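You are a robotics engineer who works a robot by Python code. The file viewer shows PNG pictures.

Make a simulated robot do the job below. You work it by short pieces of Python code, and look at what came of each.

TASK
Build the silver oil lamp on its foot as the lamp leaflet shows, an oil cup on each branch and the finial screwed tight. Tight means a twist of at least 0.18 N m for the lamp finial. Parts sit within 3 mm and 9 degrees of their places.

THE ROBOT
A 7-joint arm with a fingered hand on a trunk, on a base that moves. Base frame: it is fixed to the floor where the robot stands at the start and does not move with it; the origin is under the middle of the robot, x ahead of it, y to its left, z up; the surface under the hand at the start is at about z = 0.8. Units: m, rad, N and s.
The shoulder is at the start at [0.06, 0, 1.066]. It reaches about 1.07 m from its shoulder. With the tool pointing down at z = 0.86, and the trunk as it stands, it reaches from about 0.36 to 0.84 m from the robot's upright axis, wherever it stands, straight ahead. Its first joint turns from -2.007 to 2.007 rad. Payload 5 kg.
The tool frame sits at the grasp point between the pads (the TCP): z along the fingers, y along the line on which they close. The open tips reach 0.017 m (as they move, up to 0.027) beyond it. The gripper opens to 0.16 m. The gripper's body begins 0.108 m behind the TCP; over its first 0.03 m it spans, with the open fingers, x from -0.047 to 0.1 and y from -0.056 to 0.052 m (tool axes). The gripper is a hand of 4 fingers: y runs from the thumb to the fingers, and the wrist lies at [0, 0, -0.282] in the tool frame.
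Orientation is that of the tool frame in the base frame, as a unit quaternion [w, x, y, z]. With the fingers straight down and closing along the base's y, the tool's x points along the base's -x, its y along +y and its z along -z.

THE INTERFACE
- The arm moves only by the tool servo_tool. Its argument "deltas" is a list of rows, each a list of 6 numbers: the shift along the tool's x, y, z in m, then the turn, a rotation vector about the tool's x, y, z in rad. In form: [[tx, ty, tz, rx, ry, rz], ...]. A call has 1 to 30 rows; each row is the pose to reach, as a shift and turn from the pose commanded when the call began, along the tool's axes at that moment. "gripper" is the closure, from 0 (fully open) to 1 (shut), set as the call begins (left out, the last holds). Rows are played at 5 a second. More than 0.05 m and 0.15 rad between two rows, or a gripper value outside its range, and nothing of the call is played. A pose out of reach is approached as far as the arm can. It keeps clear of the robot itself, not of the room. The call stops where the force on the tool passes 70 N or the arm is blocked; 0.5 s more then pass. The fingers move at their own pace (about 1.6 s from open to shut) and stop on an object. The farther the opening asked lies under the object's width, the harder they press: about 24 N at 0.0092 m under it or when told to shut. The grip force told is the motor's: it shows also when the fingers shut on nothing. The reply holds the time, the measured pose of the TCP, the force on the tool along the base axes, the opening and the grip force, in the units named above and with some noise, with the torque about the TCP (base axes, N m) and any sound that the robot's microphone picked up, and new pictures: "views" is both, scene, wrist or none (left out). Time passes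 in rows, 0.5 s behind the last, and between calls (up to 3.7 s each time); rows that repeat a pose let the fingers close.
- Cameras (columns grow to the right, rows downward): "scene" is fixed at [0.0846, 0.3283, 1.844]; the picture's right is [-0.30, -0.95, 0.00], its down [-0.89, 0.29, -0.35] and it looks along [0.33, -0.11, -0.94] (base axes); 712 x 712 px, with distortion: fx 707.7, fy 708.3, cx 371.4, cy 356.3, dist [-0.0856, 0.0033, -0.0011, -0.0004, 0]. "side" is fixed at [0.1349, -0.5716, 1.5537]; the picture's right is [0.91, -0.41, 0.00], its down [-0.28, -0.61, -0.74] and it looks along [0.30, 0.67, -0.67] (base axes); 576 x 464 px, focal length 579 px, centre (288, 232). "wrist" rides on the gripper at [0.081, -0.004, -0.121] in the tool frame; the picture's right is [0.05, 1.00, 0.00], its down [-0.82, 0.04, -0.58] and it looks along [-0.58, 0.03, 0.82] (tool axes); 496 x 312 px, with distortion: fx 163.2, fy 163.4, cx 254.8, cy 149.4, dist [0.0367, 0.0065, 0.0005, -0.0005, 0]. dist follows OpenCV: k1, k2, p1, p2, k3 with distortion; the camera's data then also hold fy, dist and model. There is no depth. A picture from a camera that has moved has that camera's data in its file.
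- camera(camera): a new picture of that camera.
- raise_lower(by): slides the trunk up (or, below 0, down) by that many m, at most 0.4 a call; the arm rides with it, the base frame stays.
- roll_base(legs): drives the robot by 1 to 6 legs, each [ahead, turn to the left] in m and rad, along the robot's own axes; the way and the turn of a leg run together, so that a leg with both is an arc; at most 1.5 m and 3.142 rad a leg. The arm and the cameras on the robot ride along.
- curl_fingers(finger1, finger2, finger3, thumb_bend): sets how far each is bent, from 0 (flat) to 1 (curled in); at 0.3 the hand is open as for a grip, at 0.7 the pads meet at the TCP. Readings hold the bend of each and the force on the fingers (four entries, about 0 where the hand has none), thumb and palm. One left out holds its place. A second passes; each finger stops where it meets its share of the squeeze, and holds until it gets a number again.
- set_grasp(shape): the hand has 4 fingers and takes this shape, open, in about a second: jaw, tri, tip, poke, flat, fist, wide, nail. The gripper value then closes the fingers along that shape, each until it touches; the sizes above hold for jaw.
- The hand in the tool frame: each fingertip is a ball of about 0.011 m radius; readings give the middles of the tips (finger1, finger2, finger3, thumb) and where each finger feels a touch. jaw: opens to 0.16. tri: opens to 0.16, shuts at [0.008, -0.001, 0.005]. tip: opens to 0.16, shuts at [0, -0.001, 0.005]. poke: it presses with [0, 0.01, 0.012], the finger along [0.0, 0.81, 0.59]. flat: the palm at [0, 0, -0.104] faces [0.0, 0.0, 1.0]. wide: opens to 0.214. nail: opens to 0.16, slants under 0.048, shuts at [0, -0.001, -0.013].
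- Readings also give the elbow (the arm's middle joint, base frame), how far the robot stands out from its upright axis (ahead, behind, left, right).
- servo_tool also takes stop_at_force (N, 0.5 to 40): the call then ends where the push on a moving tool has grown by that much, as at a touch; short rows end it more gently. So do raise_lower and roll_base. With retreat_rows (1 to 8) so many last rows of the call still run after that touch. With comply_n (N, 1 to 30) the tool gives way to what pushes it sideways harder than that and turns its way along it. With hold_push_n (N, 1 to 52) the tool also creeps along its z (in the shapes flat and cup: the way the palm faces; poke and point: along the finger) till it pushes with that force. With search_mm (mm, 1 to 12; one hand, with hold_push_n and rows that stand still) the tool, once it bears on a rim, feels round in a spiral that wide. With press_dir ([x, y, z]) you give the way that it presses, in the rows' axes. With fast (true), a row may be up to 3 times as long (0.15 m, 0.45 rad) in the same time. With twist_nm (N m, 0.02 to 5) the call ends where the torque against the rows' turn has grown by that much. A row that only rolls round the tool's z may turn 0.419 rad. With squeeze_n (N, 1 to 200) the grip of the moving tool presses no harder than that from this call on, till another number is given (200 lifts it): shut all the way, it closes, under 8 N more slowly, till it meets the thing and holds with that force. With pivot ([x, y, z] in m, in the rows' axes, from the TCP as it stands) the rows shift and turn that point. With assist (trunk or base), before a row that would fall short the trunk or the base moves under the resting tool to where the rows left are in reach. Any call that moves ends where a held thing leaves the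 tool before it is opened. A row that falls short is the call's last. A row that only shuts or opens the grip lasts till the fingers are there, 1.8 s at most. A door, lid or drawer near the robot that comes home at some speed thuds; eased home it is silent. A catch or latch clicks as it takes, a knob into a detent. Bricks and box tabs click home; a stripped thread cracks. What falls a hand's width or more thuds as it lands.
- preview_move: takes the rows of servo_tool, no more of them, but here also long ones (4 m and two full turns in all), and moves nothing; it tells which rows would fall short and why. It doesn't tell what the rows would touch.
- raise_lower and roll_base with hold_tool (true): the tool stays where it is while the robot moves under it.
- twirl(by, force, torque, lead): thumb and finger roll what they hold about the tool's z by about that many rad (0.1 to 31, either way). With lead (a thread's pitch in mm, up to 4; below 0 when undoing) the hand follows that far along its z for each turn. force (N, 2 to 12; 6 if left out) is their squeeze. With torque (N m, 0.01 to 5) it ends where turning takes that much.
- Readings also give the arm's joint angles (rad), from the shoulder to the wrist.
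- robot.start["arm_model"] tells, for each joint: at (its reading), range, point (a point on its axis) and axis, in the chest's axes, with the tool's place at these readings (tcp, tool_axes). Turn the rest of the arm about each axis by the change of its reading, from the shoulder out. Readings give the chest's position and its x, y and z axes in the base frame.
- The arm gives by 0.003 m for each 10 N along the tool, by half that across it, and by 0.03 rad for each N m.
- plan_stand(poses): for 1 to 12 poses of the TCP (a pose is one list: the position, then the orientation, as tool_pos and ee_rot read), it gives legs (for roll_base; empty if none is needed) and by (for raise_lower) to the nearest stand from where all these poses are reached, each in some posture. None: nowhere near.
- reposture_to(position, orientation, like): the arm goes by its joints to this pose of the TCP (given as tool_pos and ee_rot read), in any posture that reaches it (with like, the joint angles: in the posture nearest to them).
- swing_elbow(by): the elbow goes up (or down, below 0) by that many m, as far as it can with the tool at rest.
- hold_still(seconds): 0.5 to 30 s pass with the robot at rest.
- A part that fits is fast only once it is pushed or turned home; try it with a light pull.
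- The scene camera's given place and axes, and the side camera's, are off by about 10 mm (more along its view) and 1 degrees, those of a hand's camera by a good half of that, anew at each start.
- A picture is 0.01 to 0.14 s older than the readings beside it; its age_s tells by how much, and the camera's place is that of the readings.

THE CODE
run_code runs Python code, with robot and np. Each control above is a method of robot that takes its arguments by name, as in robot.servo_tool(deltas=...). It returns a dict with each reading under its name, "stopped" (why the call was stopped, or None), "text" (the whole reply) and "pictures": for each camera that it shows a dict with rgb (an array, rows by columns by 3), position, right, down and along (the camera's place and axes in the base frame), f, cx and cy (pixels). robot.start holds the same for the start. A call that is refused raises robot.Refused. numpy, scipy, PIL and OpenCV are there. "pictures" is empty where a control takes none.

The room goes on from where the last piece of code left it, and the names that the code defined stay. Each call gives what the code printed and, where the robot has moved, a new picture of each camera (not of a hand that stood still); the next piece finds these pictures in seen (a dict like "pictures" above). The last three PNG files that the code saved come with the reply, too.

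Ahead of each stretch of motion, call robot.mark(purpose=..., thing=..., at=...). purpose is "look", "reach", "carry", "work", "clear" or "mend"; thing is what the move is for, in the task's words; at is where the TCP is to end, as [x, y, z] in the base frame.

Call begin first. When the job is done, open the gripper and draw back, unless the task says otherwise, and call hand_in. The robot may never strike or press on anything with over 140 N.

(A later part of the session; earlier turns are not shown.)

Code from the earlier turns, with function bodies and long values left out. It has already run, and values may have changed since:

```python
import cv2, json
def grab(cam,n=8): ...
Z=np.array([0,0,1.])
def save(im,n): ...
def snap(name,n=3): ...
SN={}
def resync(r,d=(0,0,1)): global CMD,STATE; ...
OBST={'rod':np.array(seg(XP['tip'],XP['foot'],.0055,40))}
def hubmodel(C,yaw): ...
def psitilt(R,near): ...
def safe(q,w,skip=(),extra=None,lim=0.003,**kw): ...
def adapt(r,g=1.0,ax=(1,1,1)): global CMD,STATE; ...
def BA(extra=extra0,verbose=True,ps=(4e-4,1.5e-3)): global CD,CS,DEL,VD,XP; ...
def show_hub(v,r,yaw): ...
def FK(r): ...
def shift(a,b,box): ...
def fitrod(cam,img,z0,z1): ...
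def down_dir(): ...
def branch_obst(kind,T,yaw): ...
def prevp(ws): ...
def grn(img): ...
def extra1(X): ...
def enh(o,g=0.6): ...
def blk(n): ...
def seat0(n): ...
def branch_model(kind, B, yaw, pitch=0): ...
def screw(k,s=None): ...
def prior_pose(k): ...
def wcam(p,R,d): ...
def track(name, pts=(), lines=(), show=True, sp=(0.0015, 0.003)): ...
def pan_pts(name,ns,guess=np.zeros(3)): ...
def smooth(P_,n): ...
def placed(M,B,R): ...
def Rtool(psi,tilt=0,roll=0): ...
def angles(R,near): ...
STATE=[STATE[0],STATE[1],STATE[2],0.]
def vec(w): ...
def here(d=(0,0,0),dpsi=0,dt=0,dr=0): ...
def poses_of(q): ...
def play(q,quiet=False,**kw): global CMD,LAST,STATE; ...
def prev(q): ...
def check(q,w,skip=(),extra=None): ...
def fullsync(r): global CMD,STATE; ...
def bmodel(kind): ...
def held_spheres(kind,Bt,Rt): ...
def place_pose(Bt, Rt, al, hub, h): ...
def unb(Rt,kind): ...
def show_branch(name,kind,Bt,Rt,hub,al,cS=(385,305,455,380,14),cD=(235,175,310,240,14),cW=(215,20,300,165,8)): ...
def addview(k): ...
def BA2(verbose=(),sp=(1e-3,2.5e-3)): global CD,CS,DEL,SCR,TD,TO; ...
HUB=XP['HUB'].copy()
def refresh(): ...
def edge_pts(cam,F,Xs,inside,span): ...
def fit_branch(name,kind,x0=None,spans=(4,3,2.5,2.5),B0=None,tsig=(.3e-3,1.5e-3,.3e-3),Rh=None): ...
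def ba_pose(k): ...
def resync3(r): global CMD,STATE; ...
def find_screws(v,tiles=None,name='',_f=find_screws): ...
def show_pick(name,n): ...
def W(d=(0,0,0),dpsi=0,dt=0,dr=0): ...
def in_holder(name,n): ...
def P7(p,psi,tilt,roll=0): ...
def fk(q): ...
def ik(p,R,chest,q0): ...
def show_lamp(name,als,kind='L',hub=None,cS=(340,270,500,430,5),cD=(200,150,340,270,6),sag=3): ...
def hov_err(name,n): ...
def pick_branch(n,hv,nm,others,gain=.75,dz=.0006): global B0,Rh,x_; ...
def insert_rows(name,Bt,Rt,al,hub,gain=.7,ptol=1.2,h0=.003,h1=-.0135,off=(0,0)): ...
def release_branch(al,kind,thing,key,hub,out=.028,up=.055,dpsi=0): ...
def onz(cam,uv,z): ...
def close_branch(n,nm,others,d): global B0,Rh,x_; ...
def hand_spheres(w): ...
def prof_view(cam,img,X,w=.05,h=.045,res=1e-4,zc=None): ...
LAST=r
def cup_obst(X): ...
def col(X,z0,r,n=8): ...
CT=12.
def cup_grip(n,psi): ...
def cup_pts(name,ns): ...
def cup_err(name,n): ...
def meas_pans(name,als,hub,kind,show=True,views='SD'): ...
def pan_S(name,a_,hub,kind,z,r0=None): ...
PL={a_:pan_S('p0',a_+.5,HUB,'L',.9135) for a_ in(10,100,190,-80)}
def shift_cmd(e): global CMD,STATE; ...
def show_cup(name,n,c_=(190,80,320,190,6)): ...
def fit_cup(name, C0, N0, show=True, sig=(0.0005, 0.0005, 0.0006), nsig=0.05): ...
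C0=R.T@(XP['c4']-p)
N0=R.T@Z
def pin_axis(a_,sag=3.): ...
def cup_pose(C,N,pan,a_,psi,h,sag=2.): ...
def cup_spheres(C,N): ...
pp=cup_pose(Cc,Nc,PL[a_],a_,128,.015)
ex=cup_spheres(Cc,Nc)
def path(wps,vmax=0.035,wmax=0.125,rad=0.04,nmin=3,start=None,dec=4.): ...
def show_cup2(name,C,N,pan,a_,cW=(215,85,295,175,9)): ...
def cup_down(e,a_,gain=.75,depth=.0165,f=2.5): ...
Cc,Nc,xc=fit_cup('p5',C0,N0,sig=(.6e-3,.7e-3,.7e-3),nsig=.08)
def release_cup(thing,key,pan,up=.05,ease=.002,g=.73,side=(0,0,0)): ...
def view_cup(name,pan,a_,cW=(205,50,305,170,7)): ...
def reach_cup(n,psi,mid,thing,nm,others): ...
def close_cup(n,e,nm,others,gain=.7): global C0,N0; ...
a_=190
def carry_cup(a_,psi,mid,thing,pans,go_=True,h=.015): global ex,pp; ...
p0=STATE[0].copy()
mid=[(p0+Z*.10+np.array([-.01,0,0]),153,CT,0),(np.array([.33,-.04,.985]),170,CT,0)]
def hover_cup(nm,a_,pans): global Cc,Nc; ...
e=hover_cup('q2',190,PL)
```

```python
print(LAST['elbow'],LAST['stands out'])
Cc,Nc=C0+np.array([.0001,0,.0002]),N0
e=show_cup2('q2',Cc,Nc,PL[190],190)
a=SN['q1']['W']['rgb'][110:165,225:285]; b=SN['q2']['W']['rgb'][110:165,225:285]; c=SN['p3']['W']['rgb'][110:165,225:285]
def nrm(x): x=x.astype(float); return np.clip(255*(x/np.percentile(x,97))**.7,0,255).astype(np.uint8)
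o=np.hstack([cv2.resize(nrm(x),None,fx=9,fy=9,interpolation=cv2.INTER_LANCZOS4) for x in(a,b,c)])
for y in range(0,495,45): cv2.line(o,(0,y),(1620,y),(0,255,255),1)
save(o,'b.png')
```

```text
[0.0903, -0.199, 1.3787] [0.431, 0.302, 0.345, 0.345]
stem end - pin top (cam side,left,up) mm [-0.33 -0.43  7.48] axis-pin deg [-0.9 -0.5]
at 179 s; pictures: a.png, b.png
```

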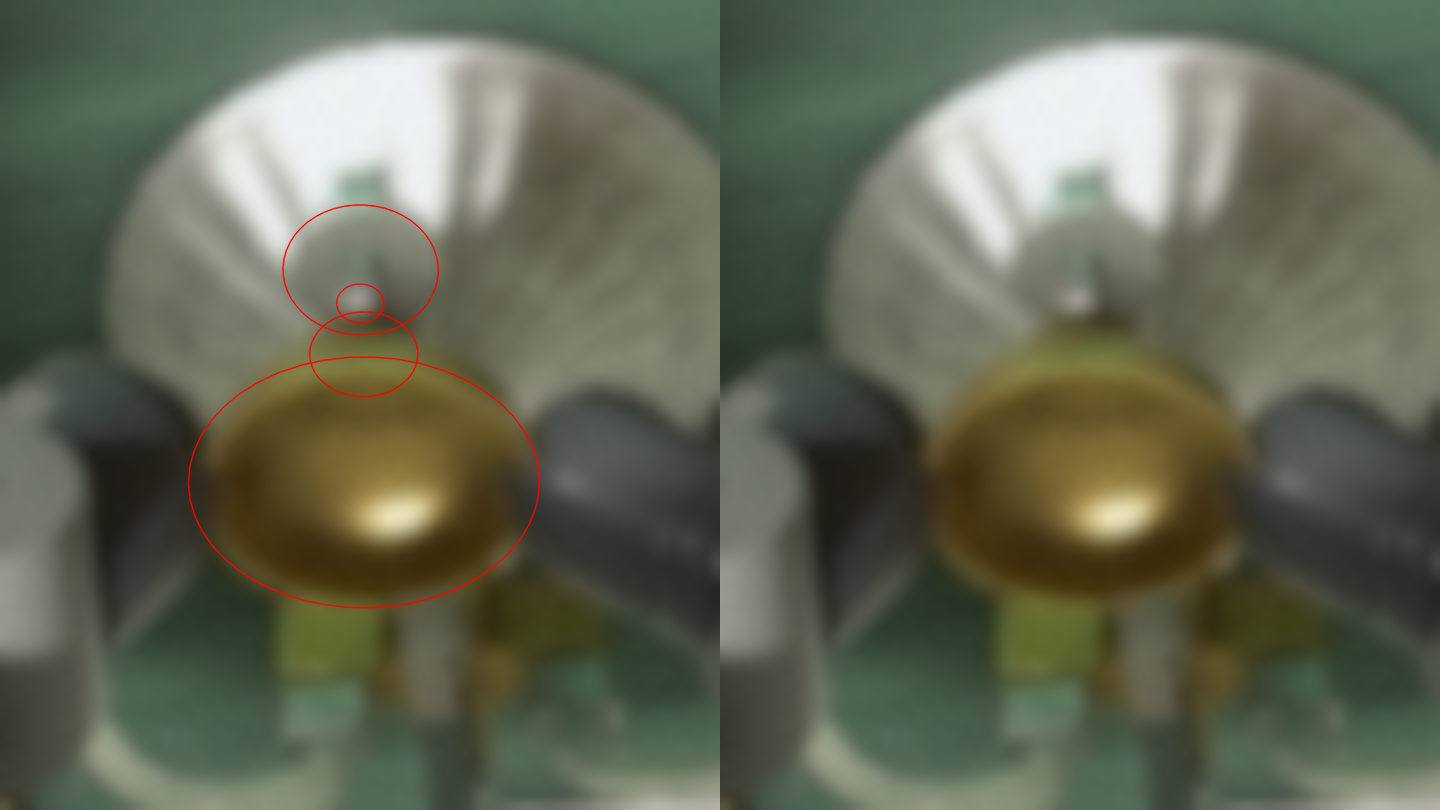

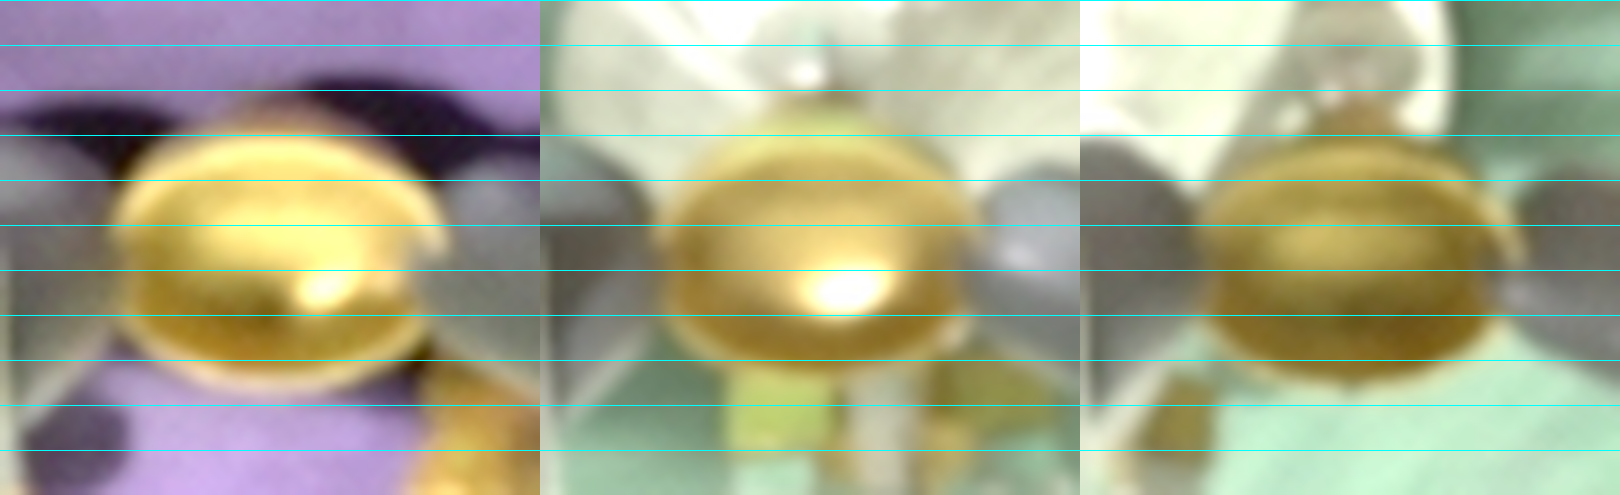

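```python
def cup_down(e,a_,gain=.75,over=.003,f=2.5):
    A_=pin_axis(a_); lat=e-A_*(e@A_); h=e@A_+.007
    tot=h+over; n=int(np.ceil(tot/.003))
    q=[here(-lat*gain-A_*tot*(i+1)/n) for i in range(n)]
    r=play(q,stop_at_force=f)
    if r['stopped']: resync(r,A_)
    return r
r=cup_down(e,190)
v=snap('q3'); track('q3'); e=show_cup2('q3',Cc,Nc,PL[190],190)
```

```text
t 180.0 pos [0.304  0.1332 0.9354] err mm [ 0.2115  1.2782 -0.5578] rot [ 0.0017 -0.0009  0.0005] F [0.1, -0.6, 1.2] M [0.0, -0.01, 0.02] w 0.0298 gf 5.6 stop None
   tips [0.0002, 0.0242, 0.006] [-0.0001, -0.0273, 0.0039] ff [0.0, 4.5, 0.0, 0.0, 4.7, 0.0] q [1.185, 0.649, 1.922, 2.492, -1.312, 1.141, -0.494]
    ['touch: [-, [0.0018, 0.0155, 0.0039], -, [-0.0003, -0.0169, 0.0017]]', "joints allow a turn about the tool's z of: [3.84, -2.443]"]
   cam-derived err mm [-0.0715 -0.4614  0.8196] rot [-0.0049 -0.0016 -0.0027]
q3 true-cam [ 0.1  0.7 -0.6  0.   0.1 -0.1] true-cmd [-0.   0.2  0.2] [-4.8 -1.6 -2.8] [('D', 4), ('D', 5)] res [-0.2 -0.2  0.2  0.1]
stem end - pin top (cam side,left,up) mm [-0.19  0.16 -9.45] axis-pin deg [-0.9 -0.5]
at 180 s; pictures: scene, wrist, side, a.png, b.png
```

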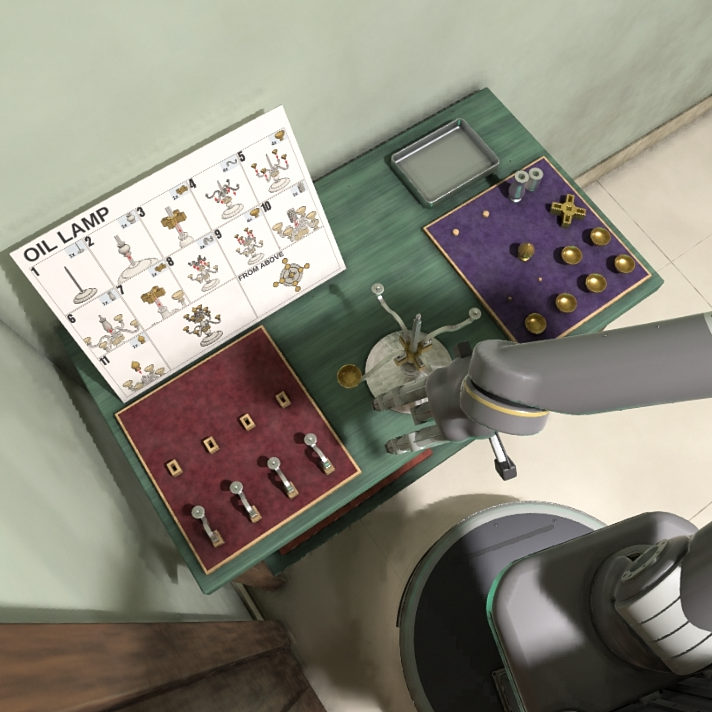

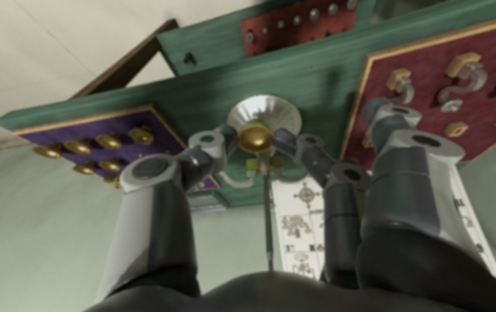

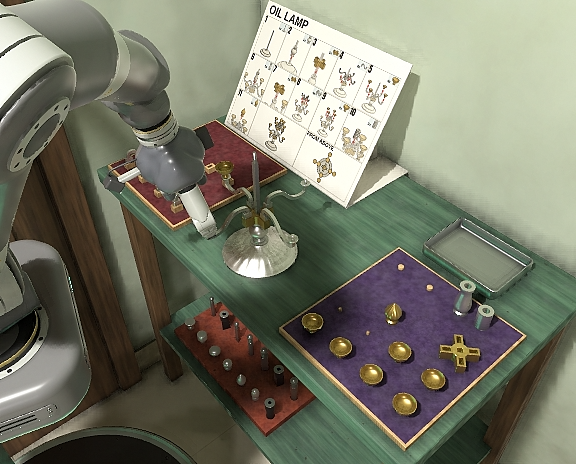

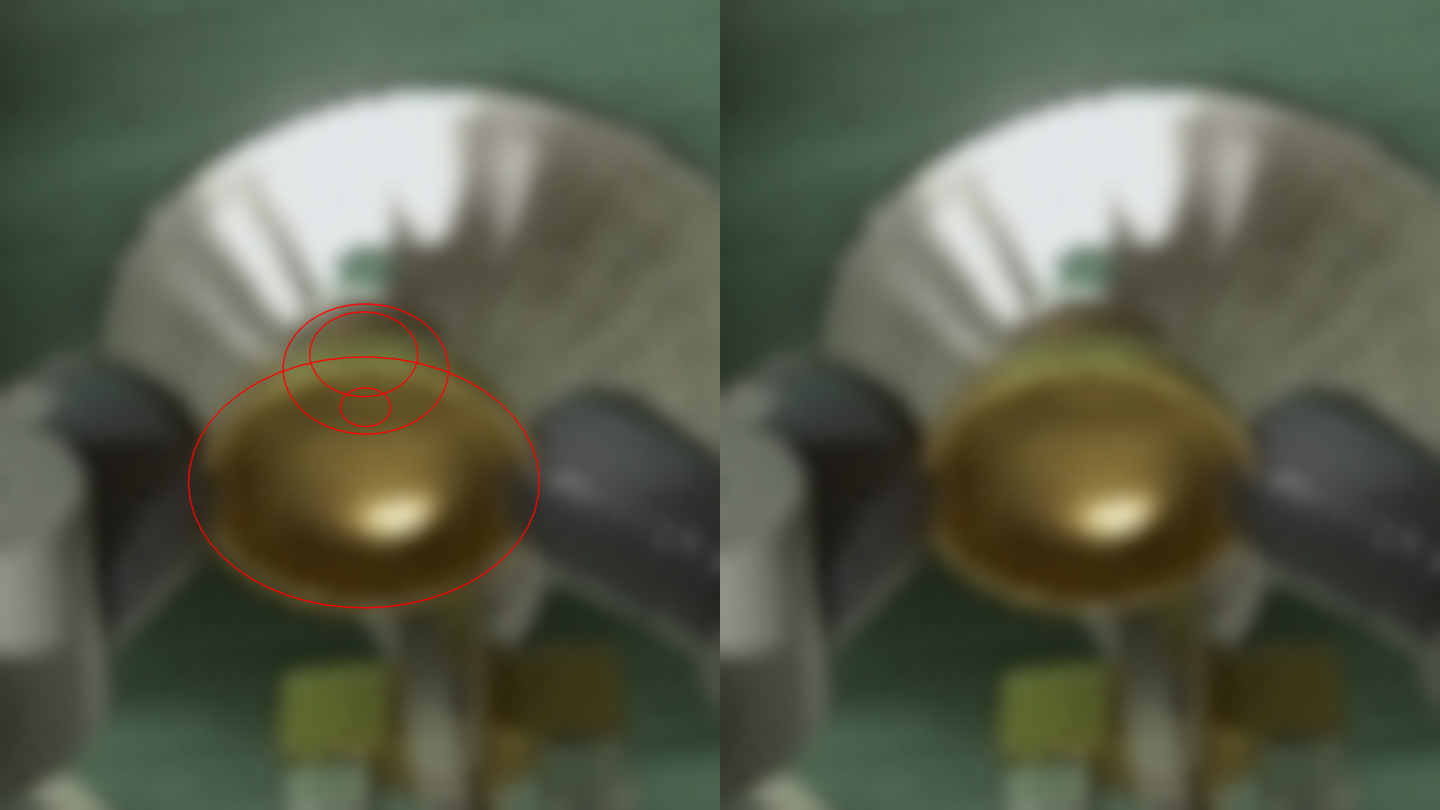

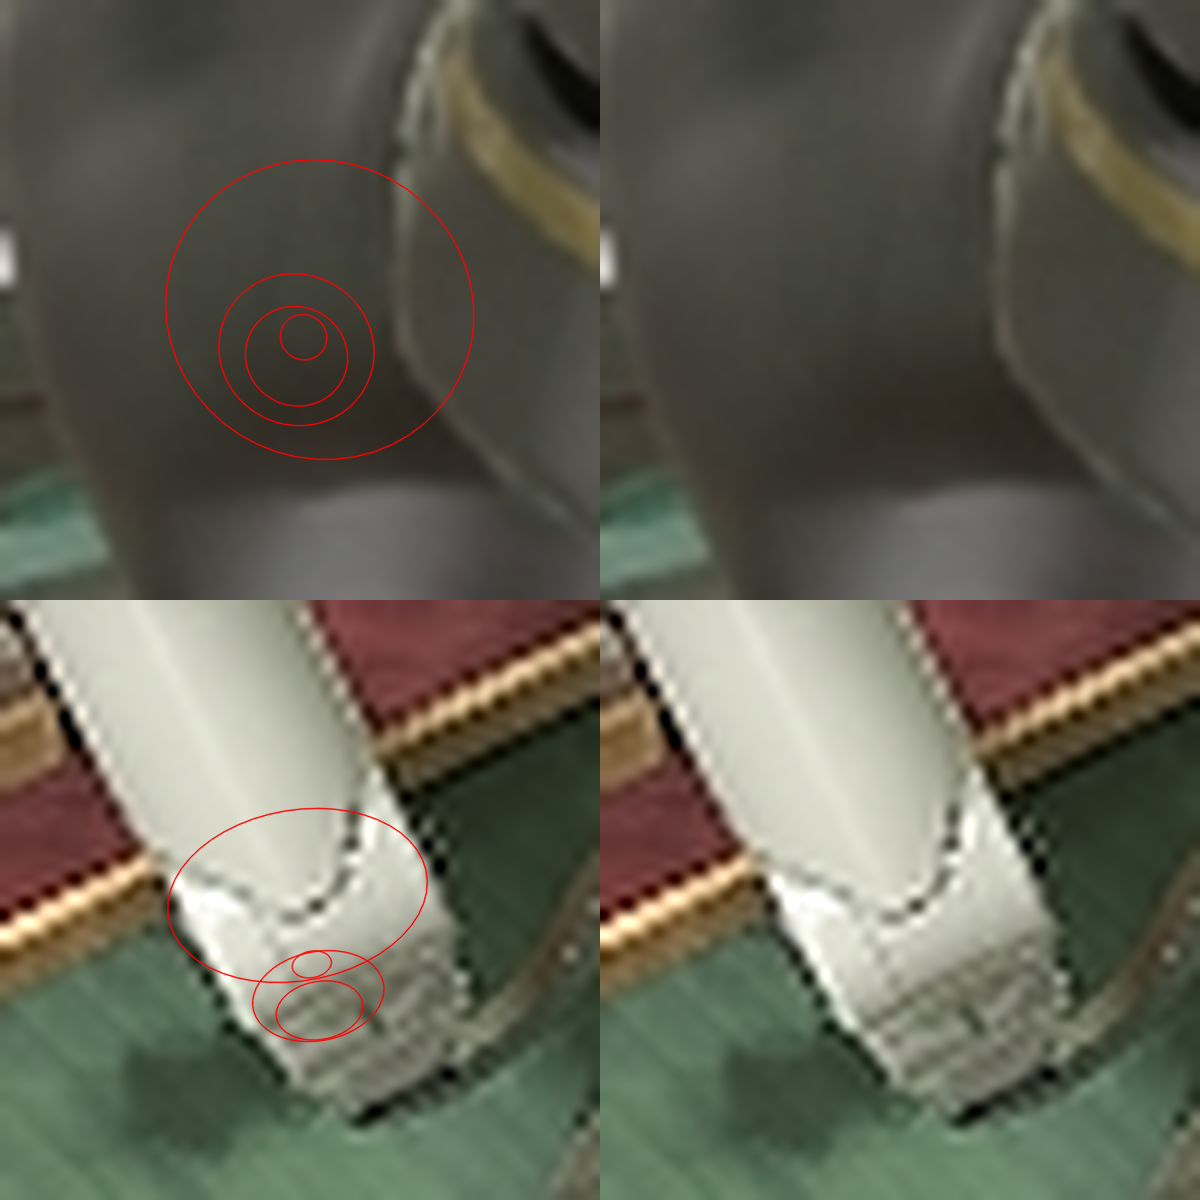

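```python
r=release_cup('oil cup 2','K2',PL[190],ease=.0015,up=.045)
v=snap('q4'); track('q4'); view_cup('q4',PL[190],190)
gp=cup_grip('c5',61)
mid=[(np.array([.315,.03,1.0]),160,CT,0),(np.array([.39,-.14,.97]),105,CT,0)]
q=path(mid+[(gp+Z*.075,63,CT,0),(gp,61,CT,0)],vmax=.035,wmax=.135,rad=.045,dec=5.5); print(len(q),prev(q),check(q,.043))
```

```text
6 rows; every row is in reach {'B2': (0.0154, [0.0, 0.032, 0.005], [0.304, 0.132, 0.937])}
t 181.7 pos [0.3034 0.1329 0.9795] err mm [-0.3885  0.9782 -1.4578] rot [ 0.0034 -0.0009  0.0027] F [-0.6, -0.4, 0.5] M [0.01, 0.02, 0.01] w 0.0425 gf 0.0 stop None
   tips [-0.0004, 0.0323, 0.007] [0.0004, -0.0346, 0.0039] ff [0.1, 0.0, 0.0, 0.1, 0.0, 0.0] q [1.262, 0.682, 2.066, 2.431, -1.264, 1.281, -0.611]
    ["joints allow a turn about the tool's z of: [3.84, -2.443]"]
   cam-derived err mm [-2.0718 -0.5932 -0.3779] rot [-0.0025 -0.0006 -0.0014]
q4 true-cam [ 1.   0.8 -0.2 -0.2  0.1  0.1] true-cmd [-1.1  0.2 -0.5] [-2.6 -0.5 -1.3] [('D', 4), ('D', 5)] res [ 0.4  0.1 -0.5 -0.1]
22 every row is in reach {'rod': (0.009, [-0.03, 0.124, -0.015], [0.316, 0.04, 0.996]), 'c5': (0.0036, [0.0, 0.032, 0.005], [0.464, -0.245, 0.837]), 'c1': (0.0156, [0.0, 0.048, -0.017], [0.464, -0.245, 0.836]), 'c6': (0.0164, [0.0, -0.039, -0.002], [0.464, -0.245, 0.836])}
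at 182 s; pictures: scene, wrist, side, a.png, b.png
```

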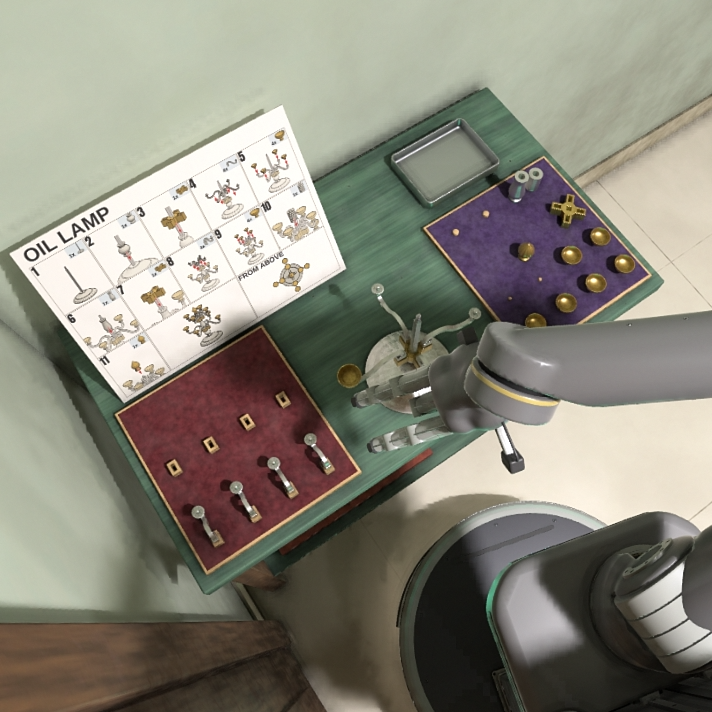

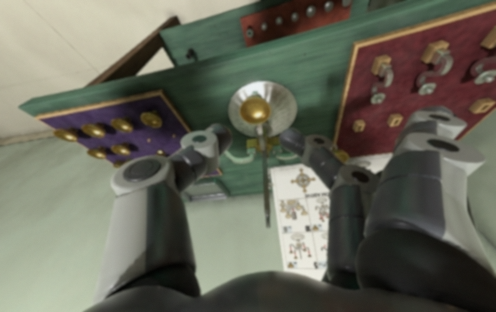

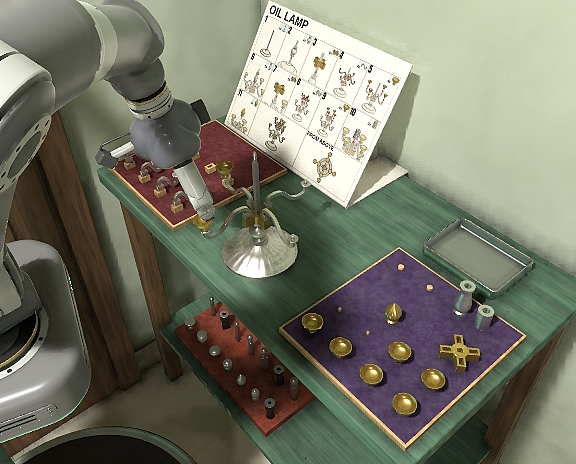

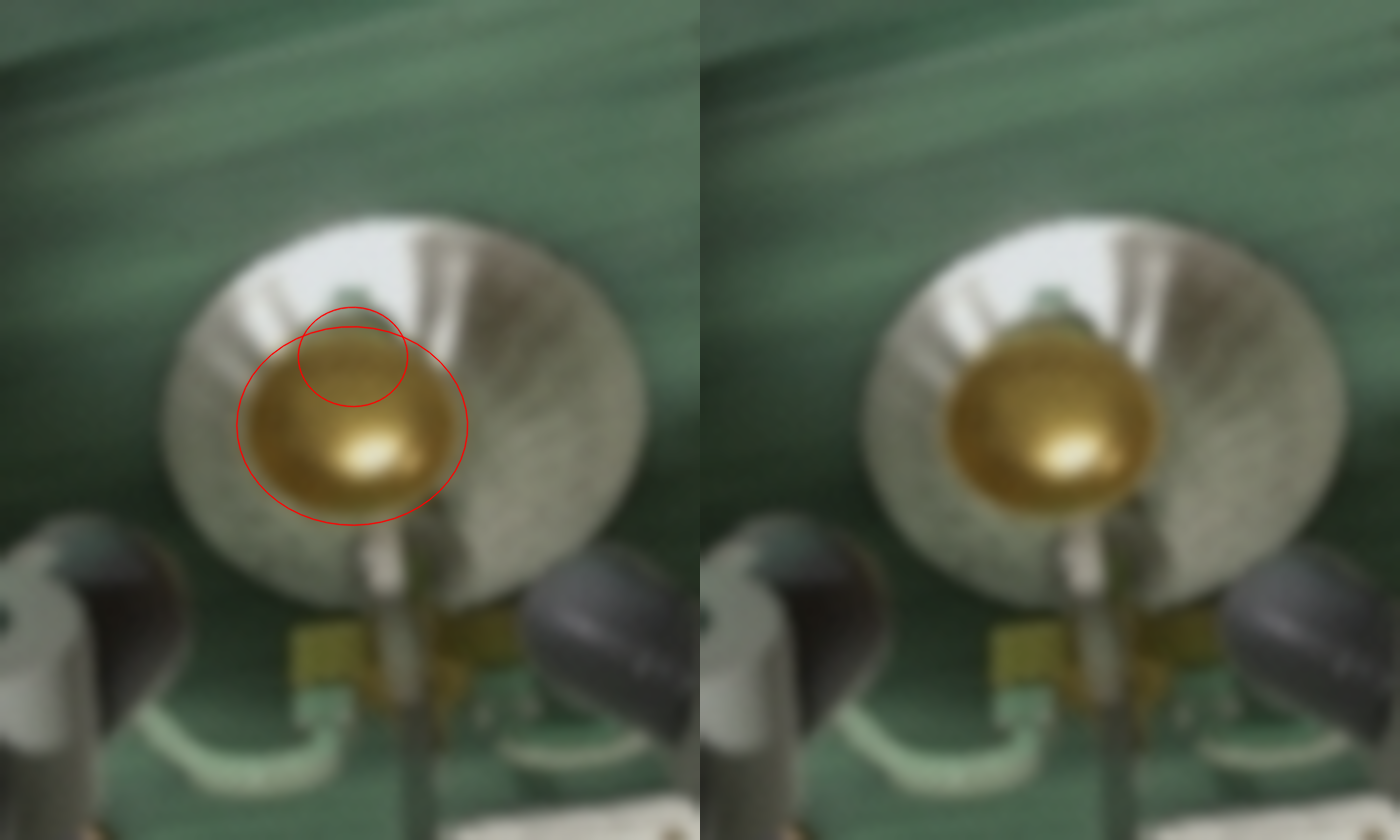

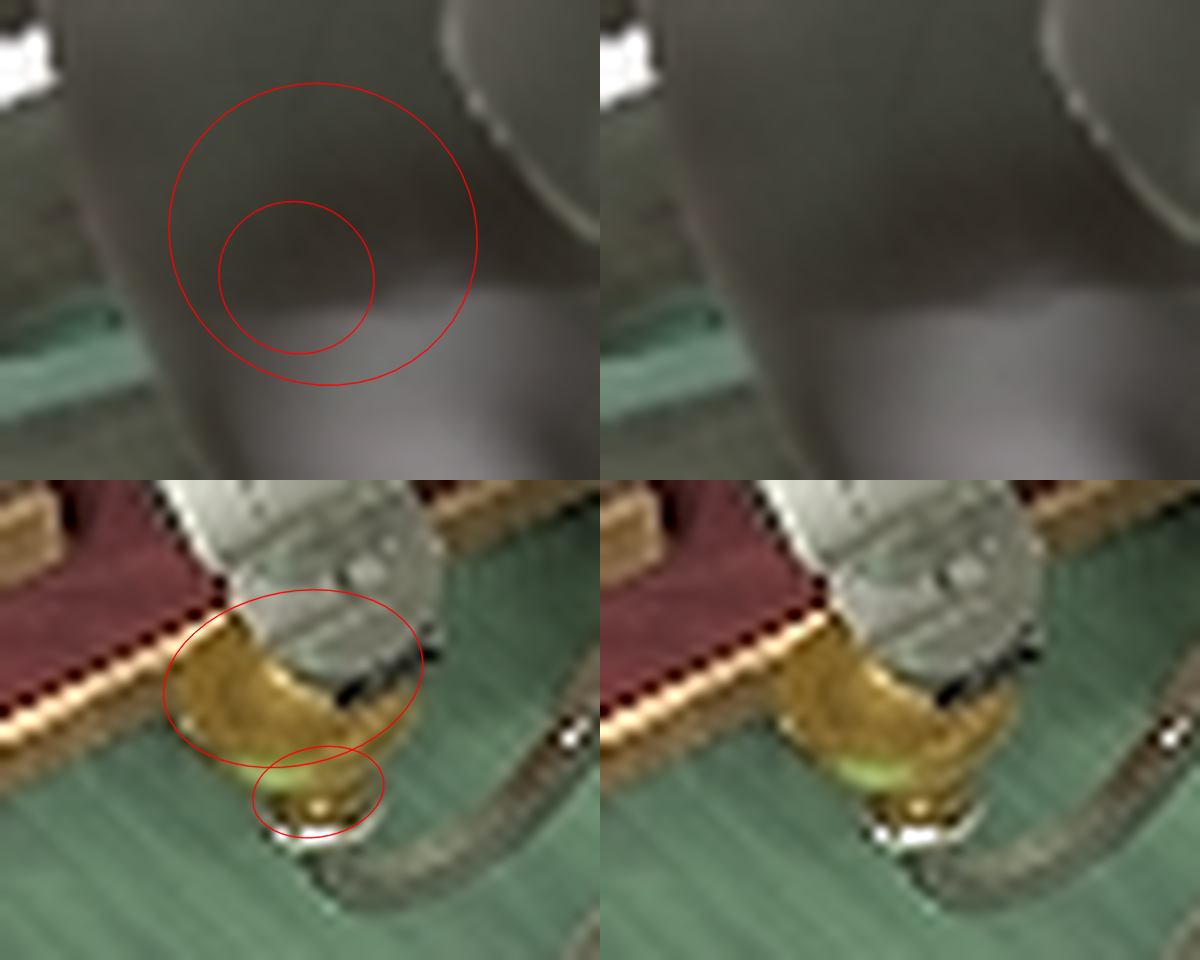

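```python
mid=[(np.array([.31,.01,.995]),166,CT,0),(np.array([.39,-.14,.97]),110,CT,0)]
e=reach_cup('c5',61,mid,'oil cup 3','r0',['c6'])
print(LAST['elbow'])
```

```text
23 rows; every row is in reach {'c5': (0.0036, [0.0, 0.032, 0.005], [0.464, -0.245, 0.837]), 'c1': (0.0156, [0.0, 0.048, -0.017], [0.464, -0.245, 0.836]), 'c6': (0.0164, [0.0, -0.039, -0.002], [0.464, -0.245, 0.836])}
t 186.5 pos [ 0.4634 -0.2447  0.8358] err mm [-0.1763  0.0603  0.2839] rot [0.001  0.003  0.0028] F [0.2, -0.6, -0.2] M [0.0, 0.0, -0.04] w 0.0426 gf 0.0 stop None
   tips [-0.0004, 0.0323, 0.007] [0.0004, -0.0346, 0.0039] ff [0.1, 0.0, 0.0, 0.1, 0.0, 0.0] q [1.112, 0.915, 1.063, 1.777, -1.489, 1.424, 0.471]
    ["joints allow a turn about the tool's z of: [2.443, -3.491]"]
   cam-derived err mm [-1.0352 -0.7002 -0.1083] rot [0.003  0.0051 0.0032]
c5 [-1.6 -1.7] 1.21 0.37
c6 [-1.6 -0.5] 1.16 0.22
r0 true-cam [ 1.1  0.6 -0.4 -1.7 -1.2  0.5] true-cmd [ 0.1 -0.1 -0.5] [1.3 3.9 3.7] [('S', 4), ('S', 5), ('D', 3), ('D', 4)] res [-1.6 -1.   0.5 -0.5 -0.4  0.6 -0.2  0.8 -0.3 -1.2  0.7  0.4]
err [ 0.09 -0.11 -0.52]
[0.1468, -0.269, 1.2857]
at 187 s; pictures: scene, wrist, side, a.png
```

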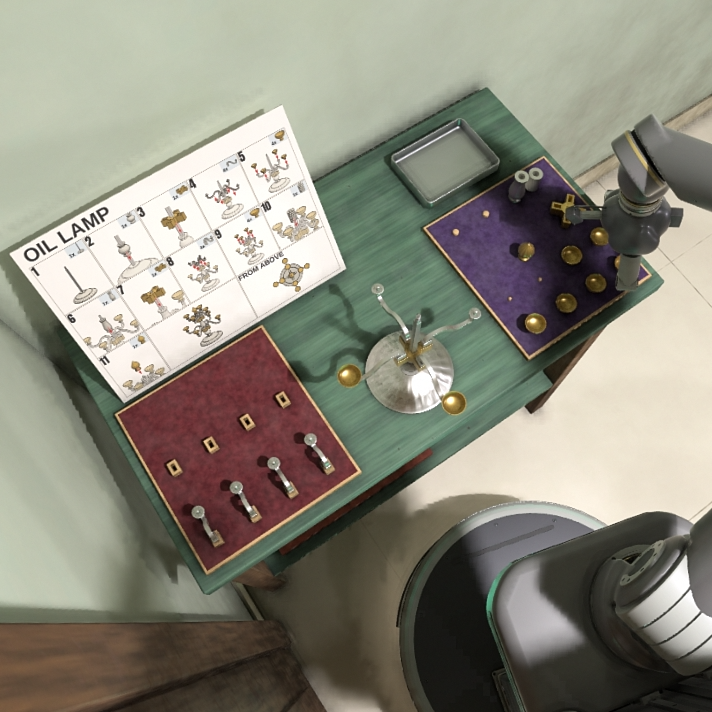

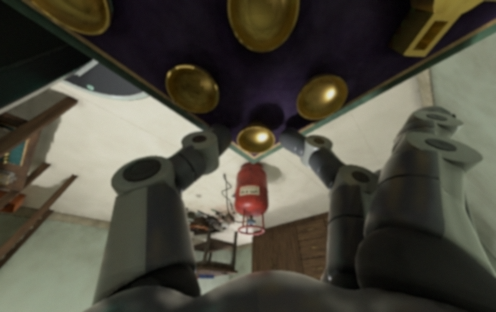

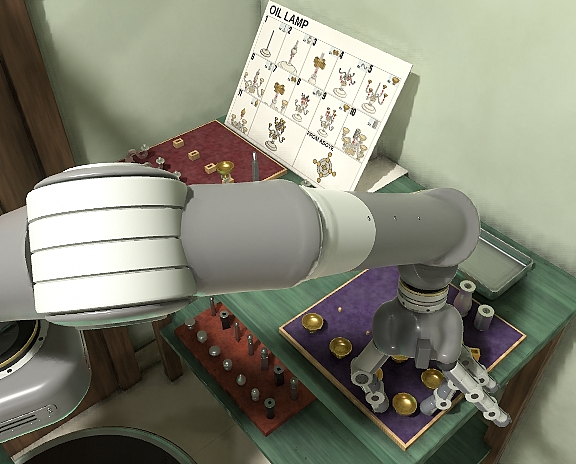

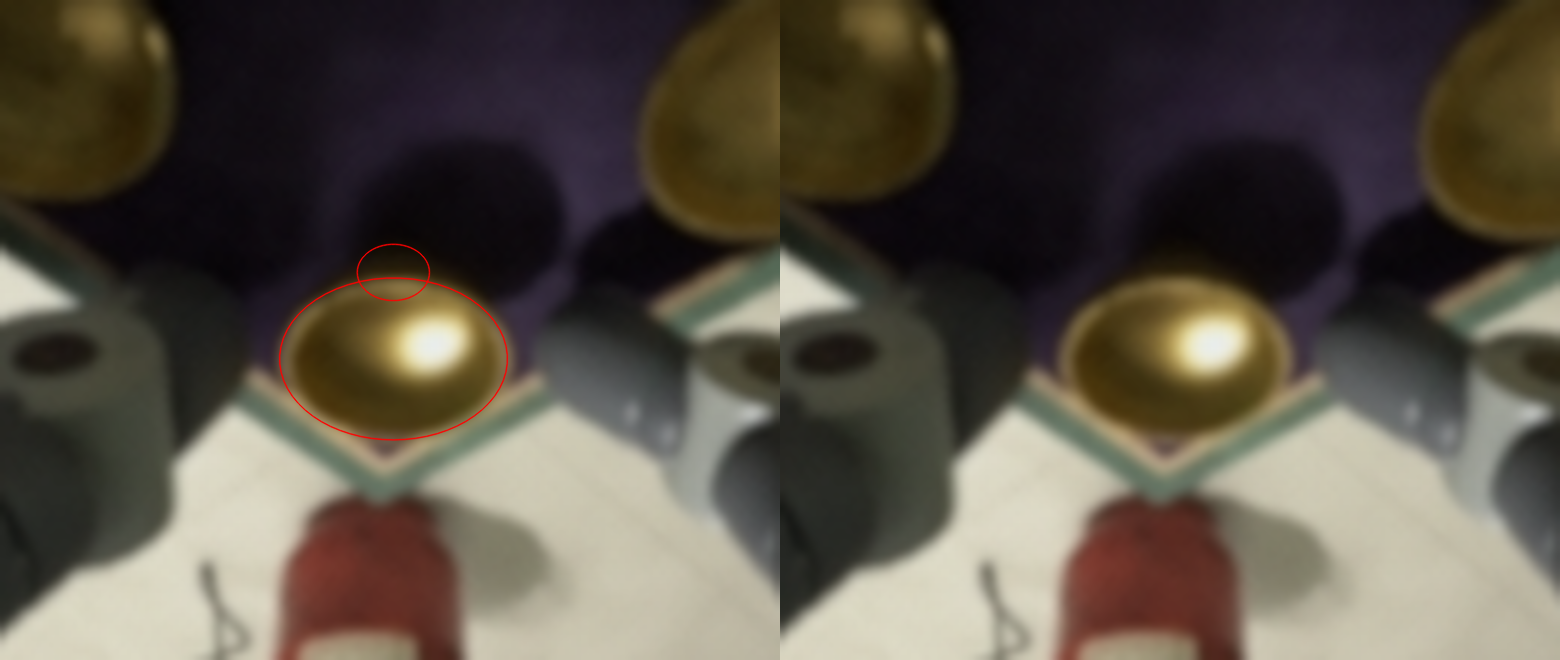

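```python
CDEP=.0033; e=cup_err('r0','c5')
r=close_cup('c5',e,'r1',['c6'],gain=.8)
SN['mix']={'S':grab('scene',8),'D':SN['q4']['D']}
o=meas_pans('mix',[10.8,-79.5],HUB,'L')
PL[10]=pan_S('mix',10.8,HUB,'L',o[10.8][2])
p0=STATE[0].copy()
mid=[(p0+Z*.075+np.array([.0,.01,0]),60,CT,0),(np.array([.52,.02,.99]),42,CT,0)]
carry_cup(10,25,mid,'oil cup 3',PL,go_=False)
```

```text
t 188.7 pos [ 0.4629 -0.2441  0.8339] err mm [-0.6022  0.5703 -1.3895] rot [0.001  0.003  0.0028] F [0.4, -0.3, 0.5] M [-0.04, 0.0, -0.01] w 0.0289 gf 12.2 stop None
   tips [-0.0002, 0.0234, 0.0058] [0.0002, -0.0261, 0.0045] ff [0.0, 10.7, 0.1, 0.1, 10.4, 0.1] q [1.11, 0.915, 1.063, 1.778, -1.489, 1.424, 0.473]
    ['mean force: [0.08, 0.02, -0.09]', 'touch: [-, [-0.0002, 0.0154, 0.0045], -, [-0.0015, -0.0167, 0.0021]]', "joints allow a turn about the tool's z of: [2.443, -3.491]"]
   cam-derived err mm [-0.3521 -0.6589 -0.6692] rot [0.0019 0.0034 0.0025]
c6 [-0.8 -0.9] 1.14 0.27
r1 true-cam [ 0.6  0.9 -0.2 -0.9  0.1  0.2] true-cmd [ 0.2  0.3 -0.9] [1.  3.5 2.7] [('S', 4), ('S', 5), ('D', 3), ('D', 4)] res [-0.8 -0.6  0.7 -0.5 -1.2 -0.1  0.2  0.8  0.1 -0. ]
C0 [-0.79  0.27  1.59]
r1 cup shift mm [-0.37  0.26  1.19] roll,pitch deg [-0.3  1.9] bias 0.05 cost 17.1 C [-1.4 -0.3  0.5]
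10.8 S [1.3 0.3] 0.05 0.18 | 10.8 D [2.  1.6] 0.16 0.2 | [0.5112 0.172  0.9136] r 0.1051 az 10.9 [-0.03 -0.12 -0.13  0.08]
-79.5 S [ 1.6 -1.3] -0.03 0.15 | -79.5 D [1.1 0.6] 0.55 0.27 | [0.4277 0.0491 0.9142] r 0.1048 az -79.2 [ 0.04  0.17  0.17 -0.1 ]
pan 10.8 [0.511  0.172  0.9136] r 0.1049 az 10.9 0.04 0.18
seated {'B0': (0.0145, [0.0, 0.032, 0.005], [0.513, 0.173, 0.934])}
21 every row is in reach {'c1': (0.018, [0.0, 0.032, -0.002], [0.464, -0.245, 0.84]), 'c6': (0.0187, [0.0, -0.034, -0.002], [0.464, -0.245, 0.84]), 'B0': (0.0043, [0.003, 0.0, 0.017], [0.513, 0.173, 0.952])}
at 189 s; pictures: scene, wrist, side, b.png
```

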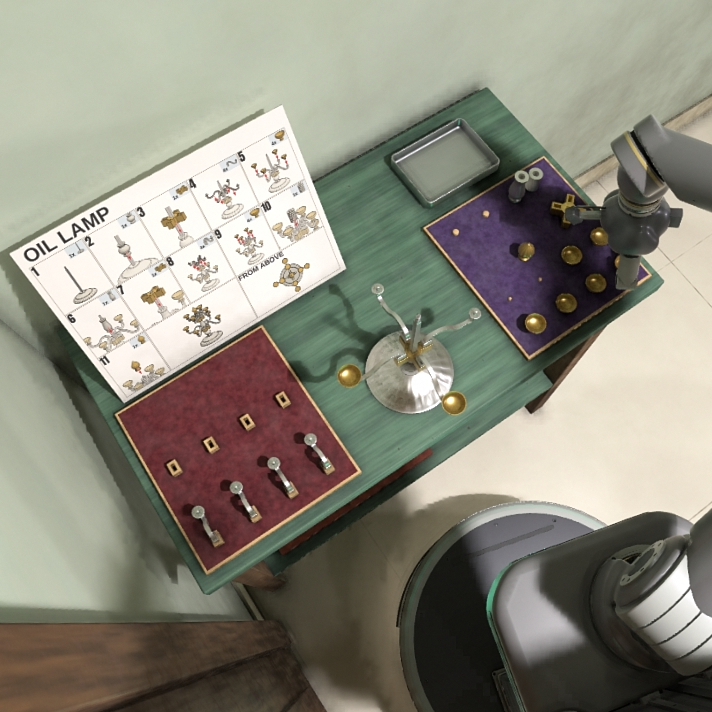

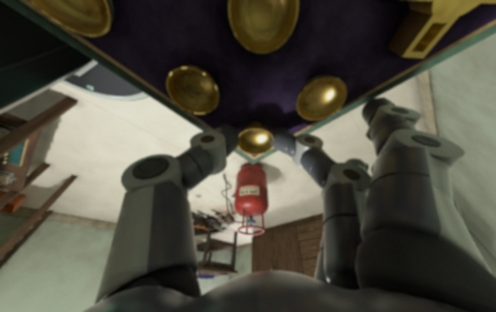

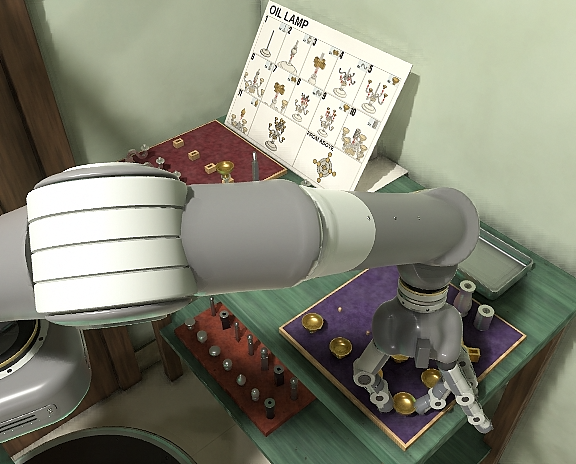

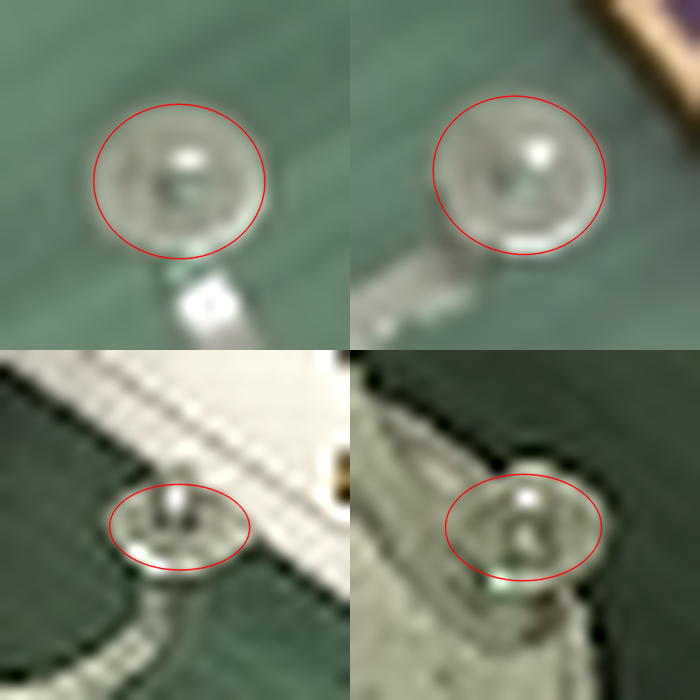

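```python
r=carry_cup(10,25,mid,'oil cup 3',PL)
def hover_cup(nm,a_,pans):
    global Cc,Nc
    snap(nm); track(nm); fit_cup(nm,C0,N0,sig=(.6e-3,.7e-3,.7e-3),nsig=.08)
    Cc,Nc=C0.copy(),N0.copy(); e=show_cup2(nm,Cc,Nc,pans[a_],a_)
    return e
def cmp_cup(*names):
    o=np.hstack([cv2.resize(nrm(SN[k]['W']['rgb'][110:165,225:285]),None,fx=9,fy=9,interpolation=cv2.INTER_LANCZOS4) for k in names])
    for y in range(0,495,45): cv2.line(o,(0,y),(o.shape[1],y),(0,255,255),1)
    for i in range(len(names)): cv2.line(o,(540*i+275,0),(540*i+275,495),(0,255,255),1)
    save(o,'c.png')
e=hover_cup('r2',10,PL); cmp_cup('r1','r2')
```

```text
seated {'B0': (0.0145, [0.0, 0.032, 0.005], [0.513, 0.173, 0.934])}
21 rows; every row is in reach {'c1': (0.018, [0.0, 0.032, -0.002], [0.464, -0.245, 0.84]), 'c6': (0.0187, [0.0, -0.034, -0.002], [0.464, -0.245, 0.84]), 'B0': (0.0043, [0.003, 0.0, 0.017], [0.513, 0.173, 0.952])}
t 193.4 pos [0.5132 0.1726 0.9503] err mm [-0.0789 -0.1222 -1.352 ] rot [ 0.0001 -0.0003 -0.0032] F [-0.3, 0.5, -1.2] M [0.03, 0.04, 0.01] w 0.0288 gf 11.9 stop None
   tips [-0.0002, 0.0234, 0.0058] [0.0002, -0.0261, 0.0045] ff [0.0, 10.7, 0.0, 0.0, 10.2, 0.0] q [0.312, 0.906, 1.101, 1.386, -1.312, 1.888, 1.33]
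    ['touch: [-, [0.0005, 0.0166, 0.004], -, [-0.0003, -0.0176, 0.0018]]', "joints allow a turn about the tool's z of: [1.745, -4.363]"]
   cam-derived err mm [-2.92   -0.8696  0.9661] rot [ 0.0024  0.0006 -0.0031]
r2 true-cam [ 1.   1.3 -0.4 -0.8 -0.3  0.3] true-cmd [-1.9  0.4  0.6] [ 1.5  0.3 -2.8] [('S', 3), ('S', 4), ('D', 2), ('D', 3)] res [ 0.6 -0.4 -0.5 -0.  -0.4  0.4  0.1  0.1]
r2 cup shift mm [ 0.21  0.57 -1.18] roll,pitch deg [-3.8 14.5] bias -0.95 cost 20.7 C [-0.3 -0.6  2.7]
stem end - pin top (cam side,left,up) mm [-1.38  1.16  8.6 ] axis-pin deg [-1.   0.2]
at 193 s; pictures: scene, wrist, side, a.png, b.png, c.png
```

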